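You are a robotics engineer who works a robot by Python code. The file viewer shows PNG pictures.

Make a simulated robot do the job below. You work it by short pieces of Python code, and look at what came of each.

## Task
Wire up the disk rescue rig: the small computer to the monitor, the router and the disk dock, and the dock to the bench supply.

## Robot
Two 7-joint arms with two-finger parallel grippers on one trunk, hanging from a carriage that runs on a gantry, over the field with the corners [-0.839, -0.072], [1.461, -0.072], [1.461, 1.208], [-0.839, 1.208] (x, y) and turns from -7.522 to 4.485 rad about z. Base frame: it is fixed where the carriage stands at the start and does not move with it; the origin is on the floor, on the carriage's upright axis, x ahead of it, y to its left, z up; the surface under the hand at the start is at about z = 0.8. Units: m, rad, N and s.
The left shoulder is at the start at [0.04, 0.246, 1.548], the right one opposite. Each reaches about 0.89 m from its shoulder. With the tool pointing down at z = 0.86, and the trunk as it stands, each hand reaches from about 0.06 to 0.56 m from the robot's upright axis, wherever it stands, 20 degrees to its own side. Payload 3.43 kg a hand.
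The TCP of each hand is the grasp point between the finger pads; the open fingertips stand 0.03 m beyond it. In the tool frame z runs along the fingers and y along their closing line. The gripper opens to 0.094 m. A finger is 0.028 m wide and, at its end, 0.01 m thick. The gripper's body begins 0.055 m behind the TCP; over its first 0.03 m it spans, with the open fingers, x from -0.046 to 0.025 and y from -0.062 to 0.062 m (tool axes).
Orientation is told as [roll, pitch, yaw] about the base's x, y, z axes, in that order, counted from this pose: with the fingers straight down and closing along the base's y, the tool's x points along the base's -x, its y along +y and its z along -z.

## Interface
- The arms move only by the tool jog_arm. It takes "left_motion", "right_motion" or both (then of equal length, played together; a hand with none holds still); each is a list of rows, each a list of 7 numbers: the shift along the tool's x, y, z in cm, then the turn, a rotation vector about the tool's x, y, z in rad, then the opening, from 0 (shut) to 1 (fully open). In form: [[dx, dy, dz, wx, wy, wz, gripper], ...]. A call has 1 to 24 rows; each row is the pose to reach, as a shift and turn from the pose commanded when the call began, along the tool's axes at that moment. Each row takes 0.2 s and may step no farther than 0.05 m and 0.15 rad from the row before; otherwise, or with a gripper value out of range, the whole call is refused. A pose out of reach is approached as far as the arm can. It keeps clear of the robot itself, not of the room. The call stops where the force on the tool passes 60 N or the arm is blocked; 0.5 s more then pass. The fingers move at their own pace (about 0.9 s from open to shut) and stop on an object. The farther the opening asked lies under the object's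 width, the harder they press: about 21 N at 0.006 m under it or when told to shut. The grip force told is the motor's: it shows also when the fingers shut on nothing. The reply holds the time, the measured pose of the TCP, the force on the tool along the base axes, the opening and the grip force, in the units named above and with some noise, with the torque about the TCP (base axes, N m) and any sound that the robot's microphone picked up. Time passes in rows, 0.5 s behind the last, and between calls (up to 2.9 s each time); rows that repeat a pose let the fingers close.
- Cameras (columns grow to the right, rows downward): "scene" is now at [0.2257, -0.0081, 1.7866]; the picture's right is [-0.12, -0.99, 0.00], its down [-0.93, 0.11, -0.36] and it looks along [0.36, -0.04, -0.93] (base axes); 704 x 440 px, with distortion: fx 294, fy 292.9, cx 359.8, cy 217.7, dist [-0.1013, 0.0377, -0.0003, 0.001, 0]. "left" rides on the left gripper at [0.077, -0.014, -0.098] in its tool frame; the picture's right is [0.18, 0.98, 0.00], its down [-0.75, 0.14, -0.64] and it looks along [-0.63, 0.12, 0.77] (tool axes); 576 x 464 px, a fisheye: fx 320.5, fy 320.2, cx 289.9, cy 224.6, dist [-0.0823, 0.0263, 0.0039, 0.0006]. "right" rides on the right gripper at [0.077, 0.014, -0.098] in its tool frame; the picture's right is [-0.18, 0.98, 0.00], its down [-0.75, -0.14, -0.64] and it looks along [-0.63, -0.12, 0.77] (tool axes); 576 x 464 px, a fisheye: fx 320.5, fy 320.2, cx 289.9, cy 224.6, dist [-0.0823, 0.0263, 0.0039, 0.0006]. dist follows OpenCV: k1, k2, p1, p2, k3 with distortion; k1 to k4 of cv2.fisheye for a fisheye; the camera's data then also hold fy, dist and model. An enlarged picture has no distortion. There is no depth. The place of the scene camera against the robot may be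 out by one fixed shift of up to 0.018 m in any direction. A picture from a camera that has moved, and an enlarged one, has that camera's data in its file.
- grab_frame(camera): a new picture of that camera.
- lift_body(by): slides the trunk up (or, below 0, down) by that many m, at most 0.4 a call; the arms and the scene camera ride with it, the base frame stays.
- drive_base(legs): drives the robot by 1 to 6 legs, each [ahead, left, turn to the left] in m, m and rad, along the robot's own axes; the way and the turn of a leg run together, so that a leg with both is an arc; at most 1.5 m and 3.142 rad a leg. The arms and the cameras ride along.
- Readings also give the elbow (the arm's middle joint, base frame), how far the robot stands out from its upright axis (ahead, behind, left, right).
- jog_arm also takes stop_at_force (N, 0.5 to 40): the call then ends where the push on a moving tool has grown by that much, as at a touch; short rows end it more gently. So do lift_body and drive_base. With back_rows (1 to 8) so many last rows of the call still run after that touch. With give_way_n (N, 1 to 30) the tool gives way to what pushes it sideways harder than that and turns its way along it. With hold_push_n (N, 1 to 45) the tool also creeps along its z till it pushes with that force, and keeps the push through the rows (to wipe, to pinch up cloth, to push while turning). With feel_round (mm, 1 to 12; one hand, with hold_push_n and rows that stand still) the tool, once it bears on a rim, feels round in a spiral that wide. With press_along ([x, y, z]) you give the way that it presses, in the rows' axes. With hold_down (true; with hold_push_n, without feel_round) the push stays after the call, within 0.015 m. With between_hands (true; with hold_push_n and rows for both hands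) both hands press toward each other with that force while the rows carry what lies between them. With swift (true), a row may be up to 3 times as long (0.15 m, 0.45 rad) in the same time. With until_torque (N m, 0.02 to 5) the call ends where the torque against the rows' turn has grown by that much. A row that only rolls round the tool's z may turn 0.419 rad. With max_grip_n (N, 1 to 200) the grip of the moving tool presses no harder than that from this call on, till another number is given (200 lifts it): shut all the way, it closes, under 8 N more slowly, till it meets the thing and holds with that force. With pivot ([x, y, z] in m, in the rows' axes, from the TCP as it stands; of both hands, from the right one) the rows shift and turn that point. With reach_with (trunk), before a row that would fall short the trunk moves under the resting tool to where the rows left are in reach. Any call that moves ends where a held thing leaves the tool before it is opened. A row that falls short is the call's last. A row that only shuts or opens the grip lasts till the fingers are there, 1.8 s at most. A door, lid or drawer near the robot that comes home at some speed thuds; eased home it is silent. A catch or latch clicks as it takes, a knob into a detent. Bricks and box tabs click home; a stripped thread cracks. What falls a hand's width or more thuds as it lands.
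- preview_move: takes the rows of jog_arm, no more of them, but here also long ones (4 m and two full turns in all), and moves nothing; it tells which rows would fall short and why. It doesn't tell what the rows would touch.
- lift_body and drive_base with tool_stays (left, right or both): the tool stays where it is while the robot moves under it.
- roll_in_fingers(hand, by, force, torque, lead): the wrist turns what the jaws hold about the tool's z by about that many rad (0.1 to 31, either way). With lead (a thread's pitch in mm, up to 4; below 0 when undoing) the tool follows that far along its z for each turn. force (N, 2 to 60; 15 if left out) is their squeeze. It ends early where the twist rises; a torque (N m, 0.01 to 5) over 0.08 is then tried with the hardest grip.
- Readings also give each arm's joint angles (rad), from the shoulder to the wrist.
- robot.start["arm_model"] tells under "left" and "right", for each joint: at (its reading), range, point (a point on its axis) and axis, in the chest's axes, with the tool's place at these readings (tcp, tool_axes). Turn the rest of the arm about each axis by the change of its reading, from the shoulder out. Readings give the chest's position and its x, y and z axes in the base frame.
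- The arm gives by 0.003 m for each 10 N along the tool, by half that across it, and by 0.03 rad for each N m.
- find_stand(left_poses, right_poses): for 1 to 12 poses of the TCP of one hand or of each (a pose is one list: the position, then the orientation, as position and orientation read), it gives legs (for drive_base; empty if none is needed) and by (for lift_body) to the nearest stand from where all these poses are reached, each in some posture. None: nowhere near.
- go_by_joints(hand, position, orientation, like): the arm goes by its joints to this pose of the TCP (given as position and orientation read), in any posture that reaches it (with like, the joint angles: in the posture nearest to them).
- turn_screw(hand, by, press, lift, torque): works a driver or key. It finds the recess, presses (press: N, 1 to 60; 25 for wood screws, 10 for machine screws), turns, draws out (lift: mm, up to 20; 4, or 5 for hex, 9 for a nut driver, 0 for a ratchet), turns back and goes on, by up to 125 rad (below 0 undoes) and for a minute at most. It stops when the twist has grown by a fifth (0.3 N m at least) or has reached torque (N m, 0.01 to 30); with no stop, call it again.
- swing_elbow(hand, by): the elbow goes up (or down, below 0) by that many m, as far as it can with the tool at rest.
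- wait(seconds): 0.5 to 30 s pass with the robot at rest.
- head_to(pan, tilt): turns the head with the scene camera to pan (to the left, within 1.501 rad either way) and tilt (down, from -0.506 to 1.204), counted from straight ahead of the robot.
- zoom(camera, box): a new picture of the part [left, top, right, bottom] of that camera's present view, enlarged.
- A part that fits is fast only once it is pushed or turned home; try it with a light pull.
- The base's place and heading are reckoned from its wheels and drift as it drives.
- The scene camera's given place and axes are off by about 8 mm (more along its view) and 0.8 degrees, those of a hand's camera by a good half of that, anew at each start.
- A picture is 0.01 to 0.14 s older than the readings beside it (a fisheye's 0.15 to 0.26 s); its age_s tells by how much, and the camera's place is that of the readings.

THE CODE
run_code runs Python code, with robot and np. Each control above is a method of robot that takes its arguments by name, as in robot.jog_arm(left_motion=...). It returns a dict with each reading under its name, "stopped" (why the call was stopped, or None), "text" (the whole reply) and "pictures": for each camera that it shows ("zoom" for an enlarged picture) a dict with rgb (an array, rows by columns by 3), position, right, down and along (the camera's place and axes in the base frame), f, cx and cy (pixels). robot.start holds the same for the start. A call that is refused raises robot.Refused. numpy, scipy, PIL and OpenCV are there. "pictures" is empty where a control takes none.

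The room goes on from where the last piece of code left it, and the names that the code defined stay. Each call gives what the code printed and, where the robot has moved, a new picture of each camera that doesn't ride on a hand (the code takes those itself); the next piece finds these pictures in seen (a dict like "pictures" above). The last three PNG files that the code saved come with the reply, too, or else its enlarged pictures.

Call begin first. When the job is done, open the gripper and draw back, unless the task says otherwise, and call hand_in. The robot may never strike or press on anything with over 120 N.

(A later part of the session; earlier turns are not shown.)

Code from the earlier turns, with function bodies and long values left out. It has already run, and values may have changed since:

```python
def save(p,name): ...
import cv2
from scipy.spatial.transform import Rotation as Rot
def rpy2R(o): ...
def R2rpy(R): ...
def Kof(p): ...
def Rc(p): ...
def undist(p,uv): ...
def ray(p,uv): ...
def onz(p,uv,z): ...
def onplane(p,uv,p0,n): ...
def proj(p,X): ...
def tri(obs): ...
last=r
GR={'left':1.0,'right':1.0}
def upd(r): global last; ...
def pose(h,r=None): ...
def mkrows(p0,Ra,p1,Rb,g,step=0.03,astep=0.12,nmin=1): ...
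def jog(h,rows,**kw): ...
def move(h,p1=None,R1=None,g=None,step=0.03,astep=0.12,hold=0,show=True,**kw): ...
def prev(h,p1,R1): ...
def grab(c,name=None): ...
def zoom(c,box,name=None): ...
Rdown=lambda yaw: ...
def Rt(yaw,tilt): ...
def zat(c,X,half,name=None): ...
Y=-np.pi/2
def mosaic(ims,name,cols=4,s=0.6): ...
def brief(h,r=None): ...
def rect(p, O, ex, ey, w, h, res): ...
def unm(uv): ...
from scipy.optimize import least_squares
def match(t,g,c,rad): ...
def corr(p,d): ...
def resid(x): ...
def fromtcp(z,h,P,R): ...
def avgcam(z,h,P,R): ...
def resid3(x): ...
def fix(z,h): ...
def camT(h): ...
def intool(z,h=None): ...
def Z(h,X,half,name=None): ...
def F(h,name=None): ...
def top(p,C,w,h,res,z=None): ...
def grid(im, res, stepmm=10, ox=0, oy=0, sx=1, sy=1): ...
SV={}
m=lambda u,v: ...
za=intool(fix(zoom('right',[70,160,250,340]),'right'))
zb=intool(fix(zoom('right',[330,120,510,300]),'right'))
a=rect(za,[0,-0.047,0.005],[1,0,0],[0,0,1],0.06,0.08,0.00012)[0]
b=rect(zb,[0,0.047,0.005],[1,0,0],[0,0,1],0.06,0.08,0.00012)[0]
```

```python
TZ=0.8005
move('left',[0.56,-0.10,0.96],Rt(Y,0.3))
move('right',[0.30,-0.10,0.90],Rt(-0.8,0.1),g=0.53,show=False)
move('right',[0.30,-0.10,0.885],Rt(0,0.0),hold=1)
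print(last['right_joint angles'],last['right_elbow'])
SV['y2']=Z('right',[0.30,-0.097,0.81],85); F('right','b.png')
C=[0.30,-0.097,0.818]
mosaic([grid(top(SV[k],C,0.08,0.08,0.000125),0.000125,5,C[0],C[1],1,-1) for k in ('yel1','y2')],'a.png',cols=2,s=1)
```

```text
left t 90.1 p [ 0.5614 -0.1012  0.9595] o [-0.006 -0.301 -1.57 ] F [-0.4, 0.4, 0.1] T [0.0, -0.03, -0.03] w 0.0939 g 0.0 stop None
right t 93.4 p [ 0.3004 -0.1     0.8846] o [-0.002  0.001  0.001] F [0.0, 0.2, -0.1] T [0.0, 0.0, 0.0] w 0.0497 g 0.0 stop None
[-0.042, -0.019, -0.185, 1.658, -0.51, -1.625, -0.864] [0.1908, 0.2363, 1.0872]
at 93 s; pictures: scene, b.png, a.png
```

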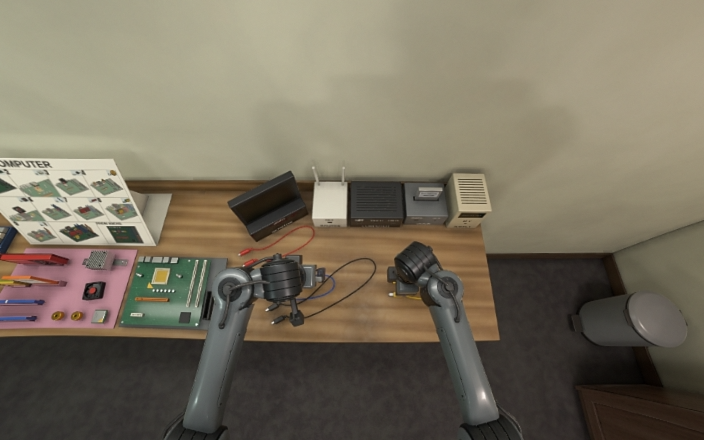

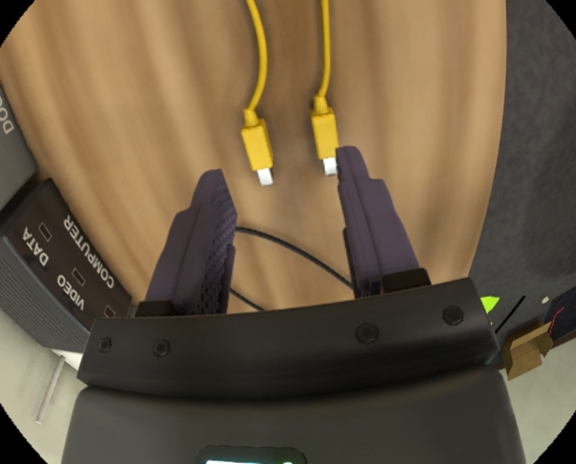

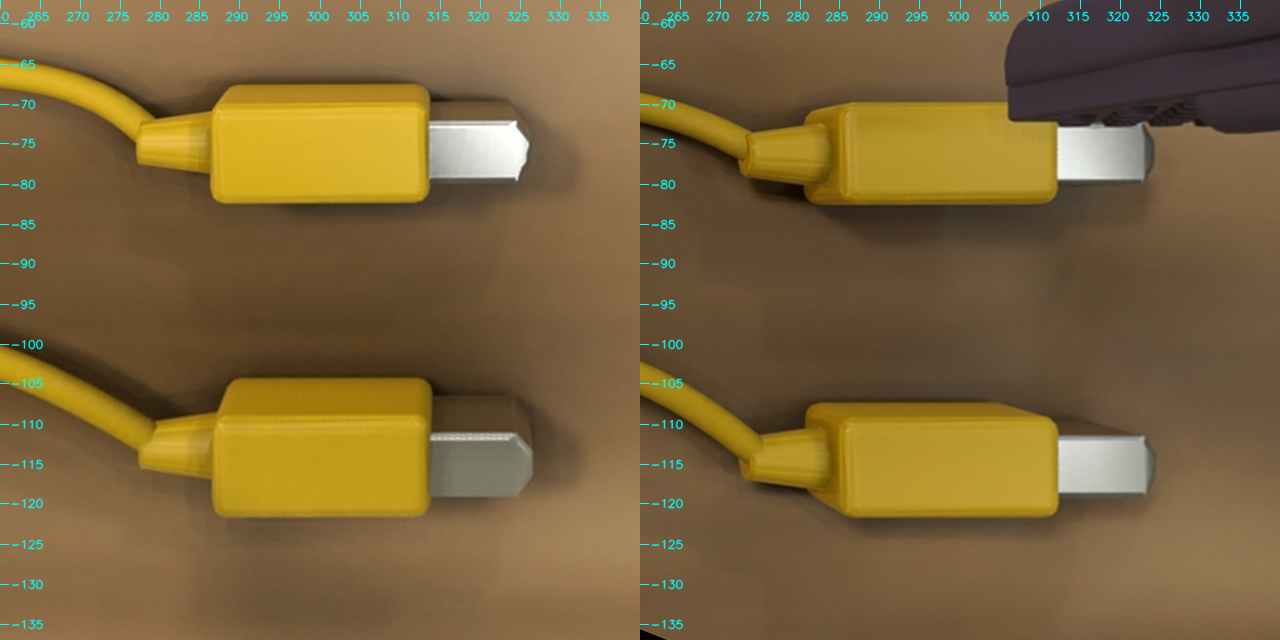

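```python
def path(h,pts,R1=None,g=None,show=True,**kw):
    # one row per listed point (base frame), orientation reached at the first row
    p0,Ra=pose(h); g=GR[h] if g is None else g
    rv=np.zeros(3) if R1 is None else Rot.from_matrix(Ra.T@R1).as_rotvec()
    r=jog(h,[list(Ra.T@(np.array(p)-p0)*100)+list(rv)+[g] for p in pts],**kw)
    if show: brief(h)
    return r
def topple(h,c,yaw,side,t,w,op=0.05,push=None,rise=0.008,z0=0.007):
    # c: centre xy, side=+1 topples to the plug's left
    s=side*np.array([-np.sin(yaw),np.cos(yaw),0]); R=Rt(yaw,0); up=np.array([0,0,1.])
    P=np.array([c[0],c[1],TZ+0.03+z0])+s*(op/2-t/2-0.003)
    move(h,P+up*0.025,R,g=op/0.094,show=False)
    move(h,P,R,step=0.008)
    push=push or t+0.006
    path(h,[P+s*0.003]+[P+s*(0.003+push*k/8)+up*rise*np.sin(k/8*np.pi/2) for k in range(1,9)])
    move(h,pose(h)[0]+up*0.035-s*0.002,R,show=False)
topple('right',(0.2995,-0.0762),0,+1,0.013,0.017)
move('right',[0.31,-0.095,0.89],Rt(0,0),g=1,hold=2)
SV['y3']=Z('right',[0.30,-0.09,0.81],85); F('right','b.png')
C=[0.30,-0.09,0.8135]
mosaic([grid(top(SV[k],C,0.09,0.09,0.000125),0.000125,5,C[0],C[1],1,-1) for k in ('y3',)],'a.png',cols=1,s=1)
```

```text
right t 95.5 p [ 0.2988 -0.0597  0.8381] o [-0.001 -0.001 -0.003] F [-0.2, 0.3, 0.6] T [0.03, -0.01, 0.0] w 0.0497 g 0.1 stop None
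right t 97.6 p [ 0.3    -0.0402  0.8439] o [-0.001 -0.001 -0.003] F [0.2, -0.3, 0.4] T [-0.01, 0.03, -0.03] w 0.0497 g 0.0 stop None
right t 99.5 p [ 0.3127 -0.0957  0.8897] o [0.001 0.003 0.003] F [0.2, 0.5, 0.1] T [-0.01, 0.03, -0.01] w 0.0933 g 0.1 stop None
at 100 s; pictures: scene, b.png, a.png
```

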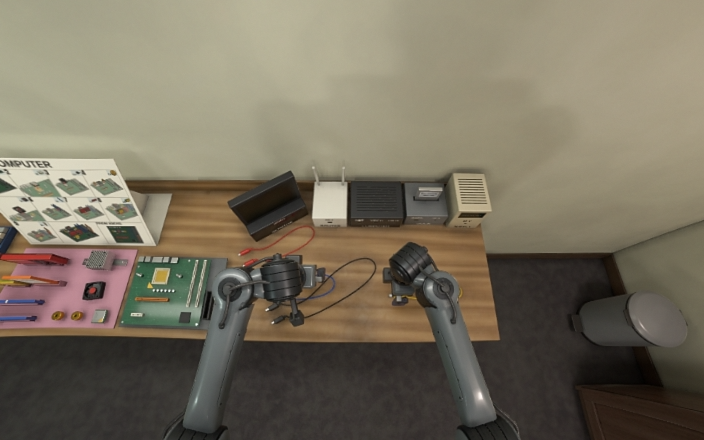

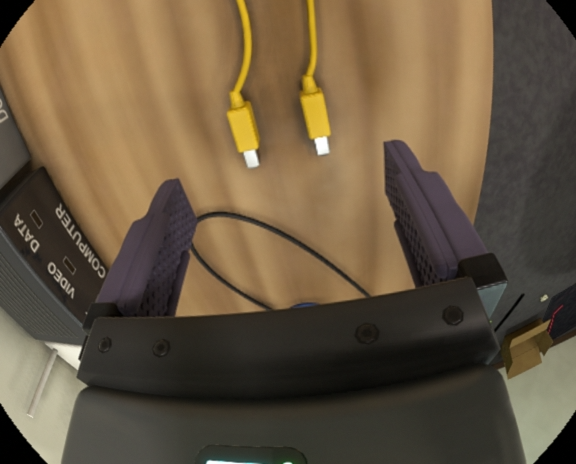

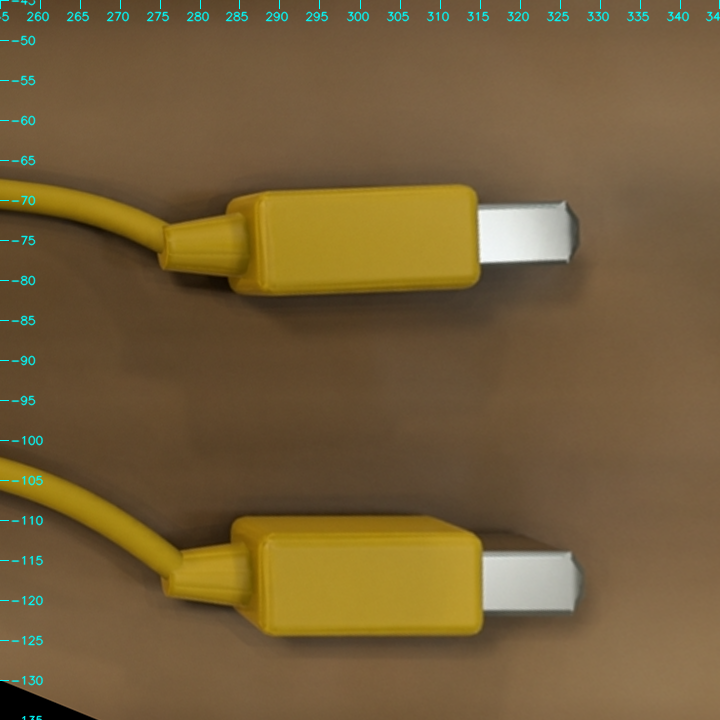

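```python
h='right'; c=(0.2995,-0.0748); yaw=0.03; s=np.array([-np.sin(yaw),np.cos(yaw),0]); up=np.array([0,0,1.]); R=Rt(yaw,0); op=0.05
P=np.array([c[0],c[1],TZ+0.03+0.007])+s*(op/2-0.0065-0.003)
move(h,P+up*0.025,R,g=op/0.094,show=False,hold=2)
move(h,P,R,step=0.008)
ims=[Z(h,[0.2995,-0.065,0.81],60)['rgb']]
for dy,dz in ((0.009,0.003),(0.015,0.005),(0.021,0.005)):
    move(h,P+s*dy+up*dz,R,step=0.002)
    ims.append(Z(h,[0.2995,-0.065,0.81],60)['rgb'])
mosaic(ims,'a.png',cols=2,s=1)
```

```text
right t 101.8 p [ 0.2997 -0.0573  0.8383] o [-0.005 -0.004  0.027] F [-0.1, 0.2, 0.7] T [0.01, 0.01, -0.03] w 0.0501 g 0.1 stop None
right t 103.0 p [ 0.2978 -0.0519  0.8403] o [0.001 0.002 0.033] F [-0.3, -0.7, -0.2] T [-0.02, 0.01, 0.01] w 0.05 g 0.0 stop None
right t 104.2 p [ 0.2977 -0.0439  0.8428] o [0.001 0.002 0.033] F [0.4, -0.5, 1.3] T [0.0, 0.02, 0.02] w 0.05 g 0.1 stop None
right t 105.1 p [ 0.2992 -0.0394  0.8422] o [-0.001  0.004  0.031] F [-0.5, -0.1, 3.3] T [-0.07, 0.05, 0.0] w 0.0502 g 0.7 stop None
at 105 s; pictures: scene, a.png
```

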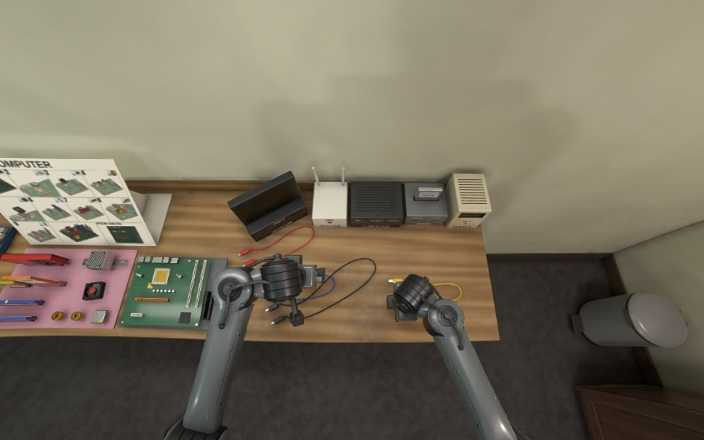

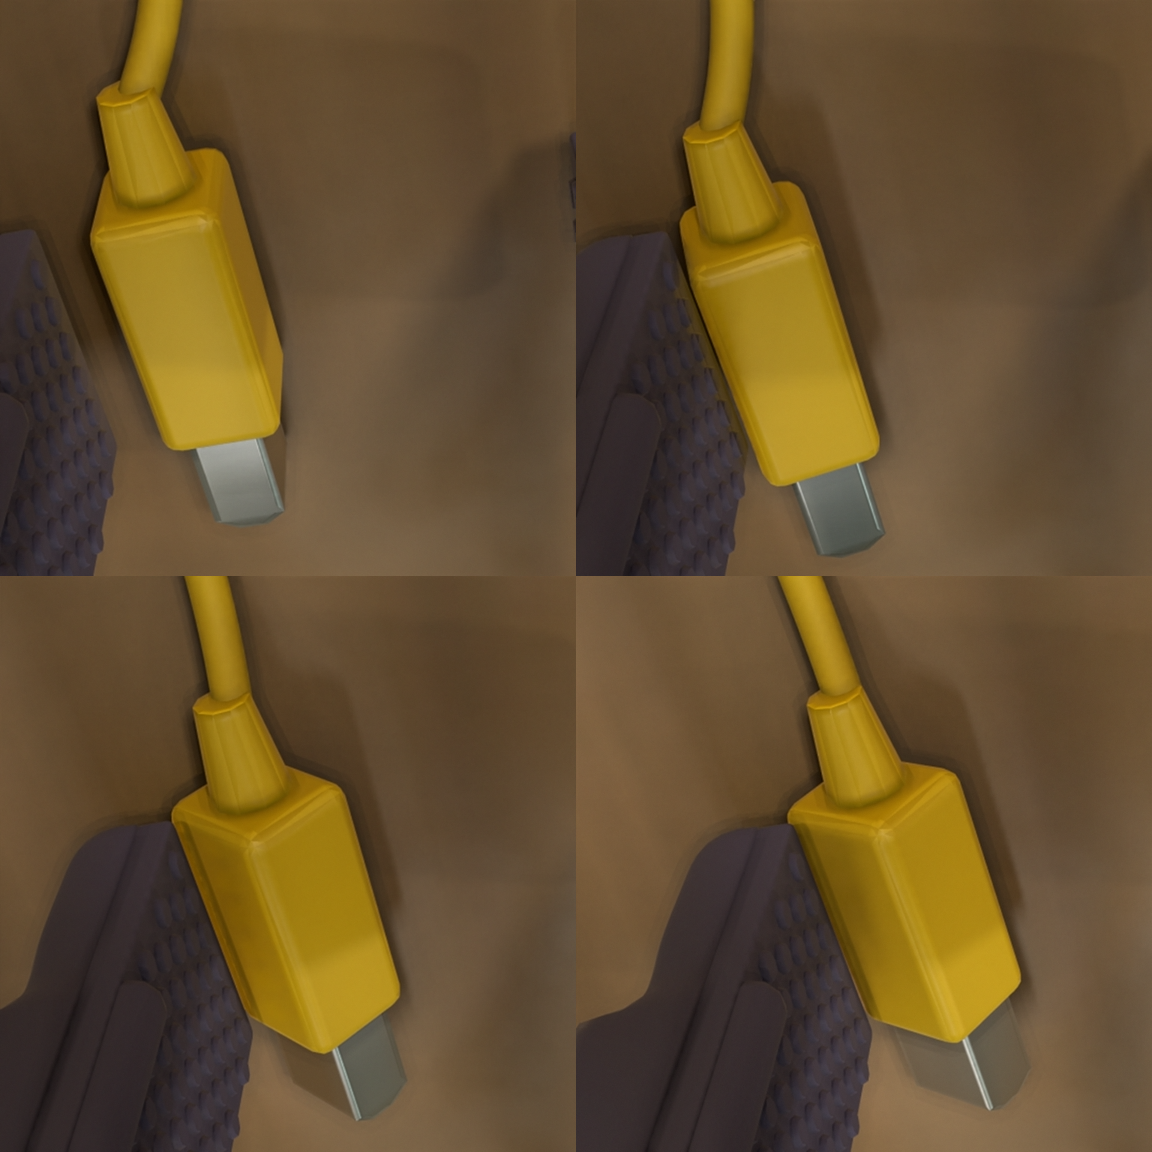

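```python
ims=[]
for dy,dz in ((0.025,0.008),(0.029,0.008),(0.033,0.008)):
    move(h,P+s*dy+up*dz,R,step=0.002,stop_at_force=5)
    ims.append(Z(h,[0.2995,-0.06,0.81],60)['rgb'])
mosaic(ims,'a.png',cols=3,s=1)
```

```text
right t 106.3 p [ 0.2998 -0.0331  0.8452] o [-0.002 -0.007  0.031] F [-0.8, 0.8, 0.1] T [0.03, -0.01, -0.01] w 0.0501 g 0.0 stop None
right t 107.2 p [ 0.2979 -0.0304  0.8453] o [0.006 0.003 0.024] F [1.2, 0.2, -0.6] T [-0.04, 0.01, -0.02] w 0.0501 g 0.0 stop None
right t 108.2 p [ 0.2964 -0.0257  0.844 ] o [-0.006  0.003  0.034] F [0.5, -0.3, 0.3] T [-0.04, 0.01, -0.02] w 0.0501 g 0.0 stop None
at 108 s; pictures: scene, a.png
```

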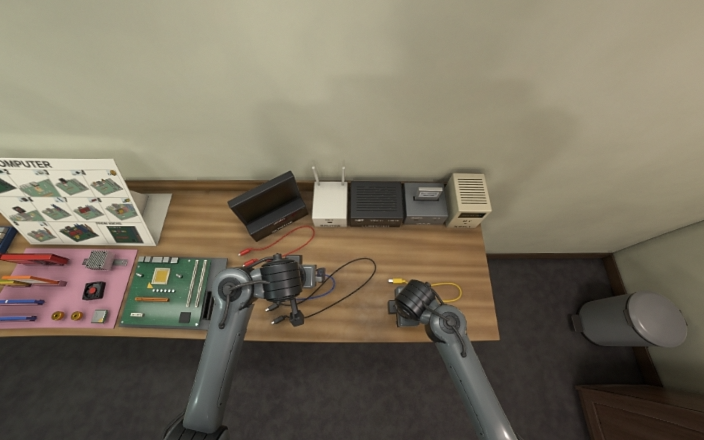

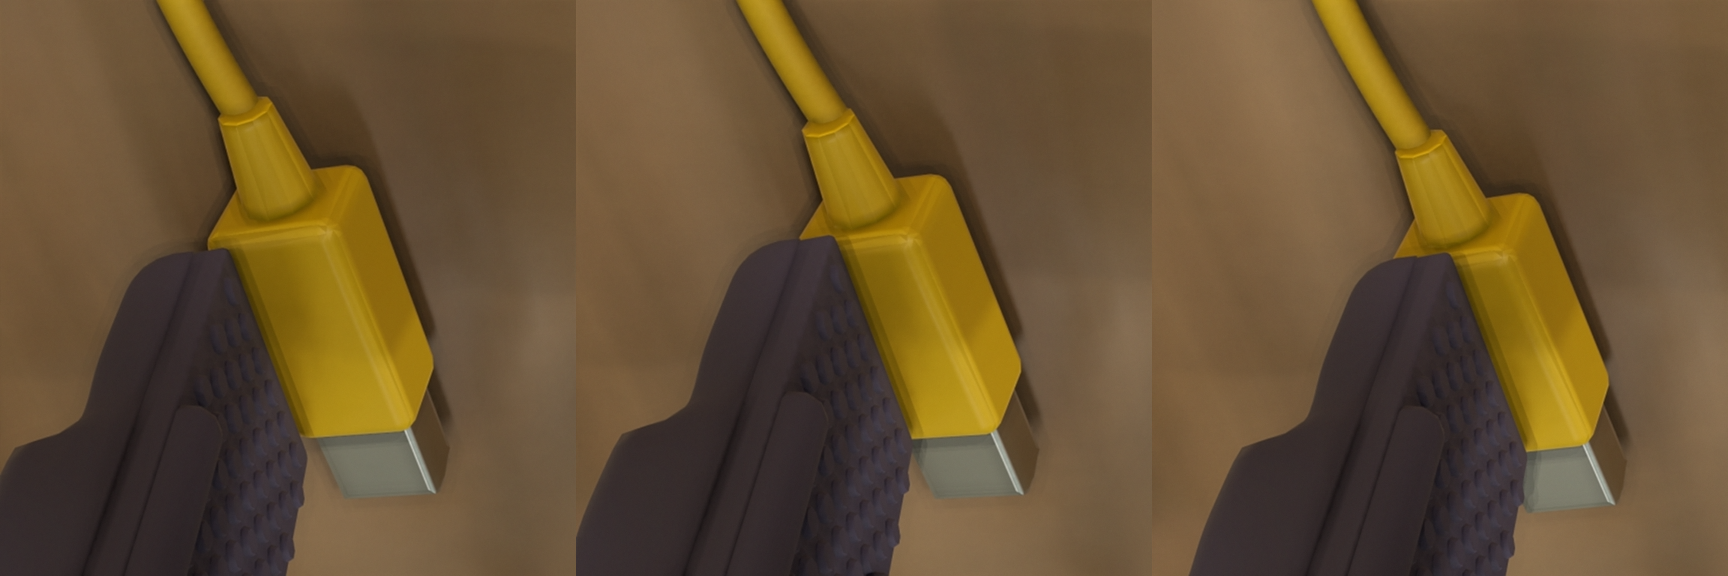

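```python
move(h,pose(h)[0]+up*0.03,R,step=0.004)
move('right',[0.31,-0.09,0.89],Rt(0,0),g=1,hold=4)
SV['y3']=Z('right',[0.30,-0.09,0.81],85); F('right','b.png')
C=[0.30,-0.09,0.8135]
mosaic([grid(top(SV[k],C,0.09,0.09,0.000125),0.000125,5,C[0],C[1],1,-1) for k in ('y3',)],'a.png',cols=1,s=1)
```

```text
right t 110.2 p [ 0.2966 -0.0269  0.8755] o [ 0.002 -0.006  0.027] F [0.1, -0.2, 0.8] T [0.01, 0.01, -0.03] w 0.0501 g 0.1 stop None
right t 111.6 p [ 0.3105 -0.0913  0.8902] o [ 0.002  0.004 -0.001] F [0.3, -0.8, 0.0] T [0.04, 0.0, 0.02] w 0.0938 g 0.0 stop None
at 112 s; pictures: scene, b.png, a.png
```

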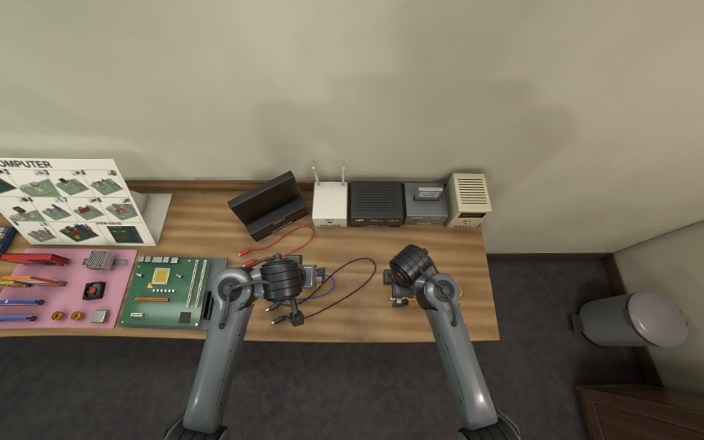

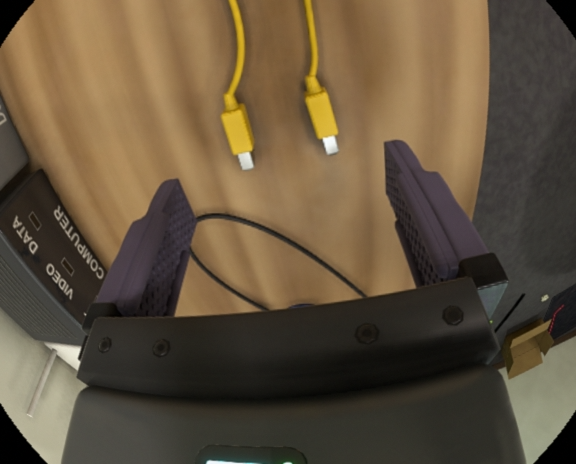

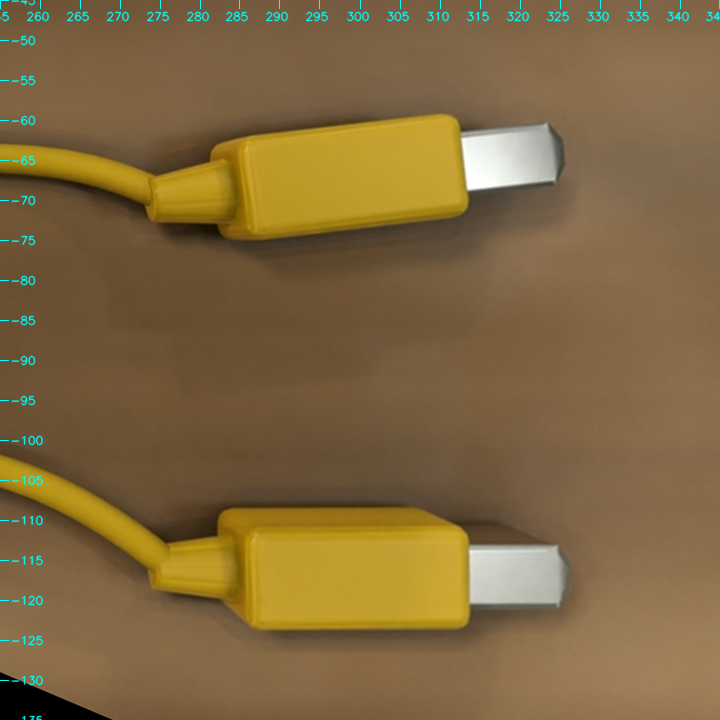

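```python
move('right',[0.28,-0.12,0.93],Rt(Y,0.3),hold=1)
move('left',[0.50,-0.08,0.93],Rt(Y-0.9,0.6),hold=1)
fl=F('left','a.png')
sz=zoom('scene',[220,150,360,260],'b.png')
sz2=zoom('scene',[380,150,520,260],'c.png')
```

```text
right t 115.1 p [ 0.2797 -0.1184  0.9295] o [ 0.004 -0.307 -1.569] F [-0.4, 0.4, 0.8] T [0.03, -0.03, -0.01] w 0.0938 g 0.0 stop None
left t 117.1 p [ 0.4991 -0.0786  0.931 ] o [ 0.014 -0.6   -2.476] F [0.4, 0.0, 0.3] T [-0.04, 0.01, 0.01] w 0.0939 g 0.1 stop None
at 117 s; pictures: scene, a.png, b.png, c.png
```

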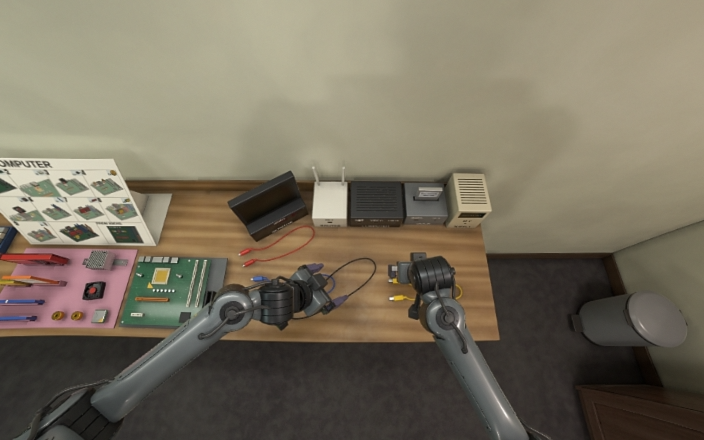

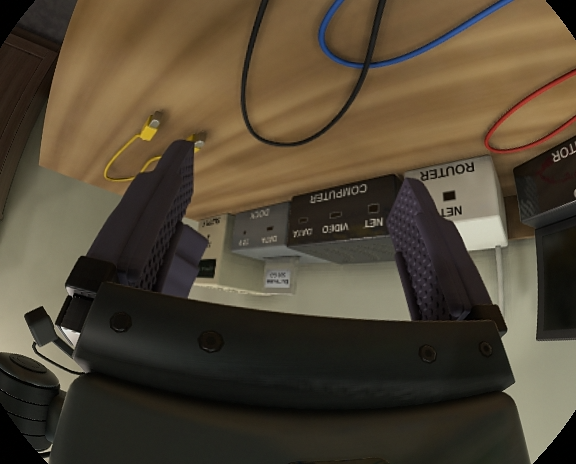

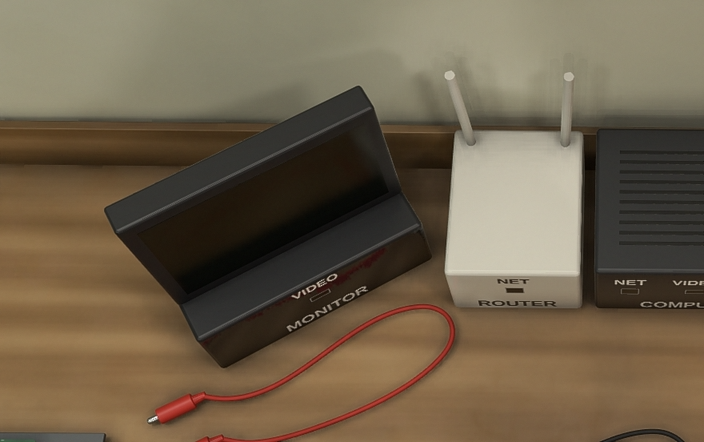

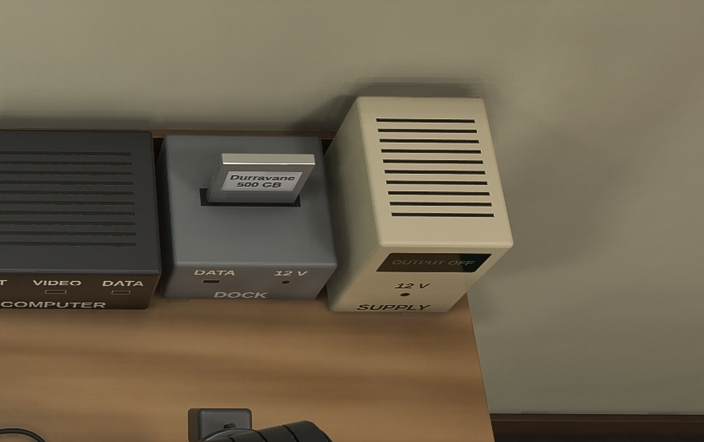

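```python
b=onz(sz2,(390,312),TZ); print('supply bottom',b,'top',onplane(sz2,(445,247),b,[0,1,0]))
b=onz(sz2,(240,299),TZ); t=onplane(sz2,(250,264),b,[0,1,0]); print('dock bottom',b,'top',t,'disk foot',onz(sz2,(250,203),t[2]))
df=onz(sz2,(250,203),t[2]); print('disk top',onplane(sz2,(268,165),df,[0,1,0]))
a_,b_=onz(sz,(226,367),TZ),onz(sz,(431,259),TZ); d=(b_-a_)/np.linalg.norm(b_-a_); n=np.cross(d,[0,0,1]); print('monitor',a_,b_,np.degrees(np.arctan2(-d[1],-d[0])),n)
t=onplane(sz,(201,340),a_,n); f=onz(sz,(181,304),t[2]); print('base top',t,'screen foot',f,(f-a_)@n,'screen top',onplane(sz,(117,234),f,n),onplane(sz,(372,108),f,n))
print('router',onz(sz,(452,308),TZ),onz(sz,(581,308),TZ),'computer',onz(sz,(598,308),TZ),onz(sz2,(150,310),TZ))
def P6(P,R): return [float(v) for v in list(P)+list(R2rpy(R))]
def Rv(yaw,tilt,lean):
    # lean: turn about the plug axis; positive moves the wrist to the plug's right
    return Rot.from_euler('z',yaw).as_matrix()@Rot.from_euler('x',lean).as_matrix()@rpy2R([0,-tilt,0])
print(Rv(Y,0,-np.pi/4)[:,2],Rv(Y,0.2,np.pi/4)[:,2])
for nm,kw in dict(
 handover=dict(left_poses=[P6([0.45,-0.14,0.93],Rv(Y,0,-np.pi/4))],right_poses=[P6([0.41,-0.12,0.93],Rv(Y,0.2,np.pi/4))]),
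 pickred=dict(left_poses=[P6([0.74,-0.17,0.835],Rv(0.5,0.35,0))]),
 pickblue=dict(left_poses=[P6([0.73,-0.08,0.832],Rv(0.07,0,0))]),
 pickblack=dict(left_poses=[P6([0.66,0.0,0.832],Rv(0.5,0,0))]),
 pickyel=dict(left_poses=[P6([0.32,-0.1,0.832],Rv(0.0,0,0))]),
 pickredR=dict(right_poses=[P6([0.74,-0.17,0.835],Rv(0.5,0.35,0))]),
 insR=dict(right_poses=[P6([0.08,-0.265,0.86],Rv(Y,0.35,0)),P6([0.505,-0.265,0.86],Rv(Y,0.2,0))]),
 insL=dict(left_poses=[P6([0.645,-0.265,0.86],Rv(Y+0.575,0.2,0)),P6([0.36,-0.265,0.86],Rv(Y,0.2,0))]),
 ).items():
    print(nm,robot.find_stand(**kw)['text'])
```

```text
supply bottom [ 0.1089 -0.2927  0.8005] top [ 0.1088 -0.2927  0.9249]
dock bottom [ 0.2314 -0.3023  0.8005] top [ 0.2374 -0.3023  0.8698] disk foot [ 0.2334 -0.3554  0.8698]
disk top [ 0.2325 -0.3554  0.9304]
monitor [ 0.7605 -0.2345  0.8005] [ 0.6046 -0.3325  0.8005] 32.1445654072528 [-0.5321  0.8467  0.    ]
base top [ 0.76   -0.2348  0.8606] screen foot [ 0.7803 -0.2639  0.8606] -0.03541764341074081 screen top [ 0.7798 -0.2643  0.9816] [ 0.6197 -0.3648  0.9828]
router [ 0.5834 -0.2886  0.8005] [ 0.4776 -0.2903  0.8005] computer [ 0.4637 -0.2906  0.8005] [ 0.3062 -0.2912  0.8005]
[-0.7071 -0.     -0.7071] [ 0.693  -0.1987 -0.693 ]
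handover legs: []
by: 0.0
pickred legs: []
by: -0.1
pickblue legs: []
by: 0.0
pickblack legs: []
by: 0.0
pickyel legs: [[0.0, -0.075, 0.0]]
by: -0.1
pickredR legs: [[0.075, 0.075, 0.0], [0.0, 0.0, 0.262]]
by: -0.2
insR legs: [[0.075, 0.075, 0.0]]
by: -0.1
insL legs: [[0.075, -0.075, 0.0]]
by: -0.1
at 117 s; pictures: scene
```

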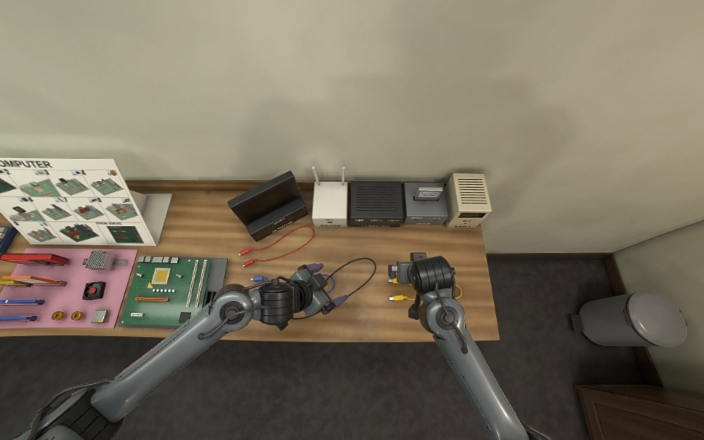

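```python
move('left',[0.62,-0.14,0.95],Rt(Y,0.3))
move('right',[0.20,-0.15,0.93],Rt(Y,0.3))
r=upd(robot.drive_base(legs=[[0.08,0.0,0]],tool_stays='both')); brief('left'); brief('right')
r=upd(robot.lift_body(by=-0.04,tool_stays='both')); print(r['text'])
r=upd(robot.head_to(pan=0,tilt=1.2))
move('left',[0.70,-0.12,0.93],Rt(-0.6,0.2))
prev('left',[0.74,-0.16,0.90],Rt(0.5,0.35))
```

```text
left t 119.1 p [ 0.6219 -0.1402  0.9495] o [-0.006 -0.291 -1.572] F [0.4, -0.4, 0.2] T [0.02, 0.01, 0.02] w 0.0939 g 0.0 stop None
right t 120.1 p [ 0.2007 -0.1487  0.9302] o [-0.001 -0.295 -1.571] F [0.0, -0.4, -0.2] T [-0.02, 0.0, -0.04] w 0.0938 g 0.1 stop None
left t 122.2 p [ 0.621  -0.1412  0.9482] o [-0.005 -0.294 -1.575] F [-0.4, -0.3, -0.4] T [0.01, 0.01, -0.01] w 0.0939 g 0.0 stop None
right t 122.2 p [ 0.2003 -0.1526  0.9305] o [-0.003 -0.3   -1.574] F [0.1, -0.6, 0.0] T [0.0, 0.02, -0.01] w 0.0938 g 0.1 stop None
time_s: 123.8
left_position: [0.6206, -0.1417, 0.9481]
left_orientation: [-0.005, -0.294, -1.575]
left_contact_force: [0.8, -0.7, 0.1]
left_torque: [0.0, -0.01, 0.02]
left_width: 0.0939
left_finger_force: 0.1
left_joint angles: [0.686, 0.801, -1.169, 2.119, -1.463, -0.904, 2.642]
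left_elbow: [0.8991, 0.0119, 1.194]
right_position: [0.2005, -0.1522, 0.931]
right_orientation: [-0.005, -0.298, -1.572]
right_contact_force: [-0.5, -0.1, 0.5]
right_torque: [-0.02, -0.01, 0.04]
right_width: 0.0938
right_finger_force: 0.0
right_joint angles: [-0.349, 0.086, -0.11, 2.166, 0.122, -1.517, 0.035]
right_elbow: [0.1549, 0.2581, 1.0583]
trunk travel left (down, up): [-0.62, 0.161]
robot x, y, heading: [0.4271, 0.2145, -1.56]
stands out: [0.411, 0.113, 0.546, 0.327]
chest position: [0.4281, 0.2172, 1.3853]
chest axes: [[0.0155, -0.9999, 0.0], [0.9999, 0.0155, 0.0], [0.0, 0.0, 1.0]]
head pan, tilt: [0.002, 1.148]
left t 126.0 p [ 0.6477 -0.1343  0.9415] o [-0.021 -0.258 -1.251] F [1.0, 0.0, 0.0] T [-0.01, -0.01, -0.02] w 0.0939 g 0.0 stop None
   >> left hand out of reach, approached as far as the arm can: row 4 (row 4: joint 5, 7 at its end (1 is at the shoulder); short by 0.008 m and 0.105 rad)
left hand would fall short: row 1, 2, 3, 4, 5, 6, 7, 8 (row 1: joint 5, 7 at its end (1 is at the shoulder); short by 0.011 m and 0.192 rad; another posture of the arm reaches the last pose; with reach_with the robot looks for a place from which the rows are in reach)
at 126 s; pictures: scene
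```

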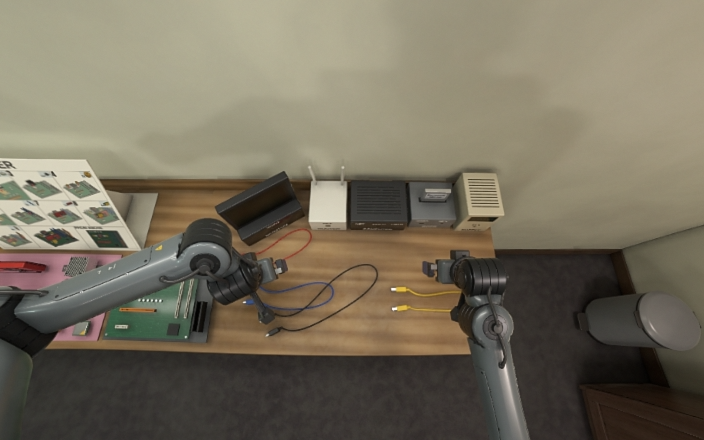

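```python
AM=robot.start['arm_model']
def FK(h,q,chest=None):
    m=AM[h]; R=np.eye(3); t=np.zeros(3); pts=[]
    for a,p,q0,qi in zip(m['axis'],m['point'],m['at'],q):
        a=np.array(a)/np.linalg.norm(a); p=np.array(p); pts.append(R@p+t)
        Rj=Rot.from_rotvec(a*(qi-q0)).as_matrix(); t=t+R@(p-Rj@p); R=R@Rj
    C,A=chest or (np.array(last['chest position']),np.array(last['chest axes']).T)
    return C+A@(R@np.array(m['tcp'])+t),A@R@np.array(m['tool_axes']).T,[C+A@p for p in pts]
def IK(h,P,R,q0,q3=None,chest=None):
    rg=np.array(AM[h]['range'])
    def f(q):
        p,r,_=FK(h,q,chest); e=[*(p-P)*100,*Rot.from_matrix(r@R.T).as_rotvec()*20,*(0.01*(q-q0))]
        if q3 is not None: e.append((q[2]-q3)*0.5)
        return np.array(e)
    s=least_squares(f,np.clip(q0,rg[:,0]+.021,rg[:,1]-.021),bounds=(rg[:,0]+.02,rg[:,1]-.02),max_nfev=60)
    p,r,pts=FK(h,s.x,chest); return s.x,np.linalg.norm(p-P),pts[3]
def Q(h): return np.array(last[h+'_joint angles'])
for h in ('left','right'):
    p,r_,pts=FK(h,Q(h)); print(p,pose(h)[0],R2rpy(r_),last[h+'_orientation'],pts[3],last[h+'_elbow'])
qn=np.array([-0.2,0.1,0,2.0,-0.3,-1.4,0.5])
for nm,P,R in (('now',*pose('left')),('red',[0.74,-0.17,0.835],Rv(0.5,0.35,0)),('blue',[0.73,-0.08,0.832],Rv(0.07,0,0)),('black',[0.66,0.0,0.832],Rv(0.5,0,0)),('yel',[0.32,-0.1,0.832],Rv(0.0,0,0)),('ho',[0.45,-0.14,0.93],Rv(Y,0,-np.pi/4))):
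    for q3 in (-0.8,-0.4,0,0.4):
        print(nm,*IK('left',np.array(P),R,qn,q3))
```

```text
[ 0.6477 -0.1344  0.9407] [ 0.6477 -0.1343  0.9415] [-0.0231 -0.2585 -1.252 ] [-0.021, -0.258, -1.251] [0.9117 0.0026 1.2186] [0.9129, 0.0028, 1.2184]
[ 0.2003 -0.1503  0.9297] [ 0.2006 -0.1522  0.9307] [-0.0046 -0.2941 -1.5713] [-0.005, -0.298, -1.572] [0.1555 0.26   1.0577] [0.1555, 0.26, 1.0579]
now [-0.003   0.5323 -0.7984  2.1316  1.2597 -1.7051 -0.0536] 2.478038958189486e-07 [0.8278 0.1623 1.0822]
now [-0.256   0.3307 -0.399   2.1858  0.4467 -1.6238  0.3547] 1.0154928229829218e-07 [0.7725 0.2367 1.0644]
now [-0.3046  0.0232 -0.0007  2.1778 -0.6356 -1.6334  0.9419] 9.353912141263308e-08 [0.6816 0.2528 1.053 ]
now [-0.1696 -0.2946  0.321   2.1119 -1.4461 -1.7462  1.3196] 1.2207306444156983e-05 [0.5855 0.2055 1.0582]
red [ 0.248   0.4051 -0.7986  1.4067  1.3577 -1.9056  1.3477] 1.0814737623931752e-07 [0.7893 0.0829 1.0805]
red [ 0.0379  0.323  -0.4001  1.5793  0.4243 -1.7754  1.9933] 4.995401611680853e-08 [0.7715 0.1413 1.0617]
red [ 0.0365  0.1511 -0.0029  1.5362 -0.7795 -1.7991  2.8198] 3.020084577148085e-07 [0.7264 0.1382 1.052 ]
red [ 0.068   0.1097  0.0703  1.4935 -1.0118 -1.8274  2.982 ] 4.391881422929482e-05 [0.715  0.1276 1.0519]
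blue [-0.2094  0.0812 -0.1557  1.795   1.4461 -1.6169  0.3486] 0.00014075634686639045 [0.6969 0.2213 1.0484]
blue [-0.2095  0.0785 -0.153   1.795   1.4461 -1.6151  0.3454] 5.4245537994563754e-05 [0.6961 0.2214 1.0484]
blue [-0.3282 -0.0039  0.0013  1.895   0.7234 -1.5658  0.8994] 1.1281001007772438e-07 [0.6723 0.2605 1.0547]
blue [-0.2871 -0.1232  0.3968  1.8819 -0.8535 -1.5701  2.0643] 4.177782829744896e-07 [0.6442 0.2484 1.0535]
black [-0.4681  0.0345 -0.3158  2.0007  1.3458 -1.4564  1.0093] 0.0001446043798090496 [0.6749 0.3073 1.0696]
black [-0.4738  0.0311 -0.3101  2.0037  1.3224 -1.4541  1.0256] 2.562890359169661e-05 [0.6739 0.3091 1.0703]
black [-0.6164  0.0461 -0.0028  2.0829 -0.3318 -1.4601  2.4142] 4.292585488944664e-07 [0.6878 0.3513 1.0913]
black [-0.5328  0.0376  0.1198  2.0384 -1.0139 -1.4608  2.982 ] 5.6629890442710854e-05 [0.6891 0.3263 1.0782]
yel [ 0.1594 -0.151  -0.8212  1.3297 -0.5952 -1.544   2.982 ] 1.7042536734684062e-06 [0.6024 0.1061 1.0617]
yel [ 0.1592 -0.1512 -0.8205  1.3296 -0.5958 -1.5441  2.982 ] 3.3243645376795686e-05 [0.6023 0.1062 1.0617]
yel [ 0.1591 -0.1515 -0.8198  1.3295 -0.5965 -1.5442  2.982 ] 6.480750550649126e-05 [0.6022 0.1062 1.0617]
yel [ 0.1589 -0.1517 -0.8191  1.3294 -0.5972 -1.5444  2.982 ] 9.639543786395443e-05 [0.6022 0.1062 1.0617]
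ho [ 0.3381  0.5623 -0.7993  1.8042 -1.0742 -0.3023  2.0602] 7.870731716308275e-08 [0.8384 0.0638 1.1111]
ho [ 0.1342  0.3032 -0.3997  1.7514 -1.3853 -0.5157  1.9096] 8.622830543467884e-08 [0.7655 0.11   1.0654]
ho [ 0.1089  0.2446 -0.3288  1.7396 -1.4461 -0.5643  1.8843] 2.2426495621781986e-05 [0.7481 0.1166 1.0596]
ho [ 0.1083  0.2441 -0.328   1.7397 -1.4461 -0.5647  1.8836] 4.9560979473397584e-05 [0.748  0.1168 1.0595]
at 126 s; pictures: none, as the robot has not moved
```

```python
A_=np.array(last['chest axes']).T
for cz,cy in ((1.50,0.15),(1.46,0.18)):
    ch=(np.array([0.43,cy,cz]),A_); print(cz,cy)
    for nm,P,R in (('red',[0.74,-0.17,0.835],Rv(0.5,0.35,0)),('blue',[0.73,-0.08,0.832],Rv(0.07,0,0)),('black',[0.66,0.0,0.832],Rv(0.5,0,0)),('ho',[0.45,-0.14,0.93],Rv(Y,0,-np.pi/4))):
        for q3 in (-0.4,0):
            print('L',nm,*IK('left',np.array(P),R,qn,q3,ch))
    for nm,P,R in (('sup',[0.08,-0.265,0.86],Rv(Y,0.35,0)),('rou',[0.505,-0.265,0.86],Rv(Y,0.2,0)),('vid',[0.36,-0.265,0.86],Rv(Y,0.2,0)),('yel',[0.32,-0.1,0.832],Rv(0.0,0,0)),('ho',[0.41,-0.12,0.93],Rv(Y,0.2,np.pi/4))):
        for q3 in (0.4,0):
            print('R',nm,*IK('right',np.array(P),R,qn*[1,1,-1,1,-1,1,-1],q3,ch))
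```

```text
1.5 0.15
L red [-0.0873  0.2074 -0.3619  1.3453  0.5259 -1.4361  1.9044] 2.886142114919759e-06 [0.7357 0.1146 1.1648]
L red [ 0.0136 -0.1458 -0.0002  1.1841  1.1932 -1.0821  0.9624] 5.8400069104548224e-08 [0.6281 0.0771 1.1652]
L blue [-0.3271  0.5711 -0.3255  1.6135 -0.7231 -0.9547  2.7799] 0.00018128275067658042 [0.8505 0.1817 1.2154]
L blue [-0.4474  0.2591  0.002   1.6336 -0.5519 -1.1129  2.2423] 1.9738869893726976e-07 [0.7619 0.2286 1.1911]
L black [-0.5574  0.4653 -0.3979  1.7646 -0.2974 -1.0485  2.9016] 2.0993534401587187e-07 [0.8158 0.2545 1.2231]
L black [-0.6851 -0.1092  0.0012  1.7691  0.1766 -1.0746  1.8295] 1.0228202533825649e-07 [0.637  0.3021 1.2193]
L ho [-0.1009  0.2663 -0.3996  1.5764 -1.1049 -0.519   1.4602] 5.36445517574828e-08 [0.7541 0.1195 1.1686]
L ho [-0.191  -0.0531  0.0001  1.5231 -1.3387 -0.8128  1.2217] 6.413615395216526e-08 [0.6583 0.147  1.1618]
R sup [-0.1281 -0.0589  0.4003  1.4539 -0.2271 -0.9755 -0.1796] 5.1736608510236246e-08 [0.192  0.1211 1.1602]
R sup [-0.1684  0.3439  0.0009  1.4364 -0.4476 -0.8417  0.5329] 8.121436204047283e-08 [0.0699 0.1271 1.1804]
R rou [ 0.1604 -0.3814 -0.5483  0.8807  0.6307 -0.9566  0.0481] 8.873422249304888e-05 [0.3268 0.0328 1.1999]
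R rou [ 0.1606 -0.3814 -0.5488  0.8803  0.6309 -0.9567  0.0485] 5.139965381242017e-05 [0.3268 0.0328 1.1999]
R vid [-0.0324 -0.3814 -0.1274  1.2564  0.7133 -0.9301 -0.5493] 4.515226149528067e-05 [0.3145 0.0874 1.1862]
R vid [-0.0323 -0.3814 -0.1277  1.2564  0.7137 -0.93   -0.5494] 1.0925989893774892e-05 [0.3145 0.0874 1.1862]
R yel [-0.3797 -0.3814 -0.114   1.5124  0.7943 -1.     -2.2977] 4.2938859500578594e-05 [0.3125 0.1954 1.1977]
R yel [-0.3797 -0.3814 -0.1142  1.5124  0.7947 -0.9999 -2.2978] 9.562529152104074e-06 [0.3125 0.1954 1.1977]
R ho [-0.4168 -0.3814  0.3092  1.684  -1.1831 -0.9225  0.7231] 8.849079318336436e-06 [0.3002 0.2095 1.1972]
R ho [-0.4324 -0.0754  0.0002  1.7114 -1.0256 -0.712   0.9733] 1.0062090929072133e-07 [0.2082 0.2198 1.1802]
1.46 0.18
L red [-0.0311  0.2509 -0.4006  1.4202  0.5527 -1.5632  1.8918] 8.494079377544805e-08 [0.7493 0.1263 1.128 ]
L red [ 0.0073  0.2878 -0.2092  1.3901 -0.7439 -1.5551  2.982 ] 2.2249410887011498e-05 [0.7672 0.1121 1.1335]
L blue [-0.294   0.5088 -0.1826  1.6819 -0.9769 -1.0592  2.8862] 0.00024552295035943836 [0.8359 0.2033 1.1652]
L blue [-0.3824  0.2439  0.0754  1.7042 -0.826  -1.2218  2.4408] 0.0001180237201807184 [0.7594 0.2386 1.1438]
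L black [-0.554   0.4129 -0.269   1.872  -0.5079 -1.1716  2.982 ] 1.7221843292623452e-05 [0.803  0.2851 1.1773]
L black [-0.646  -0.197   0.0008  1.8768  0.4318 -1.1893  1.531 ] 6.953630501549036e-08 [0.6078 0.3178 1.1758]
L ho [-0.0146  0.2791 -0.3996  1.6362 -1.2069 -0.5309  1.6201] 6.493656178923668e-08 [0.7588 0.121  1.1305]
L ho [-0.0982 -0.0051 -0.0539  1.5827 -1.4461 -0.7889  1.4486] 7.122299869347505e-06 [0.6733 0.1458 1.1197]
R sup [-0.0736 -0.0677  0.4005  1.5221 -0.2166 -1.0939 -0.1853] 6.755529314396903e-08 [0.1953 0.1326 1.12  ]
R sup [-0.103   0.3842  0.001   1.4903 -0.5843 -0.9235  0.6737] 1.1040924156655079e-07 [0.0574 0.1355 1.1444]
R rou [ 0.2113 -0.3814 -0.5618  0.9474  0.6967 -1.0651 -0.0173] 8.287864458473368e-05 [0.3274 0.0479 1.1642]
R rou [ 0.2114 -0.3814 -0.5622  0.9472  0.697  -1.0652 -0.017 ] 4.847256506794608e-05 [0.3274 0.0479 1.1642]
R vid [ 0.0395 -0.3814 -0.1642  1.2936  0.8497 -1.0229 -0.6437] 4.7692640802359604e-05 [0.3159 0.0951 1.149 ]
R vid [ 0.0395 -0.3814 -0.1645  1.2935  0.85   -1.0229 -0.6438] 1.3904796537293856e-05 [0.3159 0.0951 1.149 ]
R yel [-0.2715  0.1564 -0.4825  1.6726 -0.0462 -1.3602 -1.0049] 7.971764710549749e-05 [0.145  0.1993 1.1281]
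R yel [-0.2711  0.157  -0.4836  1.6726 -0.0454 -1.3602 -1.0045] 4.3691459102060885e-05 [0.1448 0.1992 1.1281]
R ho [-0.3417 -0.3814  0.3071  1.7571 -1.3342 -0.9899  0.9402] 9.190123092994758e-06 [0.3006 0.2165 1.1505]
R ho [-0.3592 -0.0649  0.0002  1.7895 -1.1458 -0.7744  1.161 ] 1.2989226760060033e-07 [0.205  0.2262 1.1326]
at 126 s; pictures: none, as the robot has not moved
```

```python
def st():
    for h in ('left','right'): brief(h); print('   q',Q(h),'elbow',last[h+'_elbow'])
    print(last['robot x, y, heading'],last['chest position'])
move('left',[0.62,-0.14,0.93],Rt(Y,0.35))
r=upd(robot.swing_elbow(hand='left',by=-0.15)); st()
r=upd(robot.lift_body(by=0.115,tool_stays='both')); st()
r=upd(robot.drive_base(legs=[[0.06,0.0,0]],tool_stays='both')); st()
```

```text
left t 127.0 p [ 0.6191 -0.1418  0.9295] o [ 0.01  -0.356 -1.575] F [0.0, 0.0, 0.3] T [-0.02, 0.0, 0.01] w 0.0939 g 0.0 stop None
left t 128.5 p [ 0.6195 -0.1405  0.9291] o [ 0.005 -0.355 -1.573] F [-0.3, 0.1, -0.3] T [0.0, -0.01, 0.03] w 0.0939 g 0.0 stop None
   >> left hand out of reach, approached as far as the arm can: row 1
   q [ 0.265  0.686 -0.731  2.082 -1.454 -1.143  2.314] elbow [0.874, 0.0899, 1.1266]
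right t 128.5 p [ 0.2005 -0.1509  0.9319] o [-0.005 -0.298 -1.572] F [0.4, 0.1, 0.9] T [-0.01, -0.04, 0.02] w 0.0938 g 0.1 stop None
   >> left hand out of reach, approached as far as the arm can: row 1
   q [-0.351  0.086 -0.108  2.164  0.122 -1.513  0.033] elbow [0.1554, 0.2583, 1.0601]
[0.4271, 0.2145, -1.56] [0.4279, 0.217, 1.3866]
left t 130.8 p [ 0.6191 -0.1404  0.9289] o [ 0.005 -0.357 -1.571] F [0.5, -0.5, 0.3] T [0.0, 0.0, -0.02] w 0.0939 g 0.0 stop None
   q [ 0.271  0.771 -1.1    1.826 -0.483 -1.028  1.637] elbow [0.8915, 0.0973, 1.2513]
right t 130.8 p [ 0.1997 -0.1518  0.9296] o [-0.005 -0.298 -1.572] F [-1.2, 0.8, 0.9] T [0.04, 0.0, 0.01] w 0.0938 g 0.2 stop None
   q [-0.353  0.023 -0.072  1.841  0.093 -1.19   0.002] elbow [0.1793, 0.2582, 1.1732]
[0.4271, 0.2145, -1.56] [0.4277, 0.2158, 1.5023]
left t 132.8 p [ 0.6192 -0.1408  0.9288] o [ 0.005 -0.355 -1.573] F [-0.4, 0.3, -0.5] T [0.0, 0.04, 0.01] w 0.0939 g 0.0 stop None
   q [ 0.216  0.857 -1.236  1.95  -0.246 -1.077  1.555] elbow [0.9136, 0.0627, 1.2642]
right t 132.8 p [ 0.1999 -0.1523  0.9308] o [-0.005 -0.298 -1.572] F [-0.2, -0.9, 0.6] T [0.0, 0.02, -0.01] w 0.0938 g 0.1 stop None
   q [-0.527  0.037 -0.082  1.96   0.105 -1.136  0.005] elbow [0.1701, 0.2536, 1.1925]
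[0.4307, 0.1576, -1.553] [0.4279, 0.1557, 1.5013]
at 133 s; pictures: scene
```

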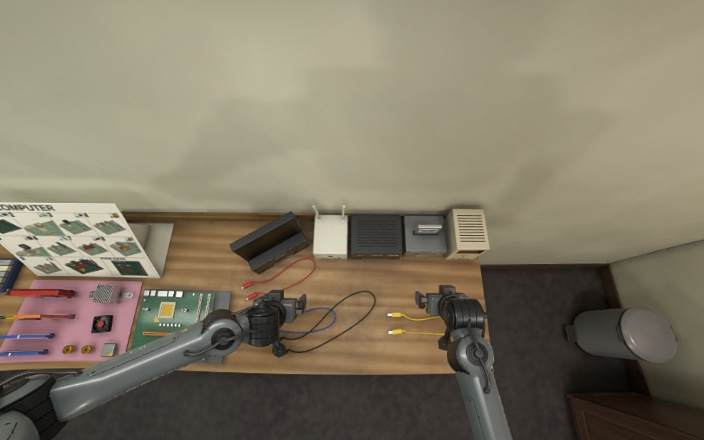

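```python
r=upd(robot.swing_elbow(hand='left',by=-0.08)); st()
move('left',[0.70,-0.12,0.92],Rt(-0.6,0.3)); print(Q('left'),last['left_elbow'])
prev('left',[0.735,-0.16,0.89],Rt(0.5,0.35))
```

```text
left t 134.7 p [ 0.6202 -0.1436  0.9282] o [ 0.005 -0.357 -1.573] F [0.1, -0.2, 0.3] T [0.0, 0.01, 0.01] w 0.0939 g 0.0 stop None
   q [-0.438  0.372 -0.464  1.95   0.194 -1.087  0.393] elbow [0.7863, 0.2308, 1.2004]
right t 134.7 p [ 0.2001 -0.1527  0.9308] o [-0.005 -0.298 -1.572] F [0.8, 1.0, 0.7] T [-0.03, -0.02, 0.0] w 0.0938 g 0.0 stop None
   q [-0.525  0.037 -0.082  1.96   0.105 -1.136  0.005] elbow [0.1701, 0.2536, 1.1925]
[0.4307, 0.1575, -1.553] [0.428, 0.1555, 1.5015]
left t 136.9 p [ 0.6998 -0.1175  0.9203] o [ 0.001 -0.295 -0.595] F [0.2, -0.2, -0.1] T [0.03, -0.01, 0.0] w 0.0939 g 0.0 stop None
[-0.403  0.304 -0.471  1.883  0.86  -1.269  0.674] [0.7612, 0.2258, 1.1896]
every row is in reach
at 137 s; pictures: scene
```

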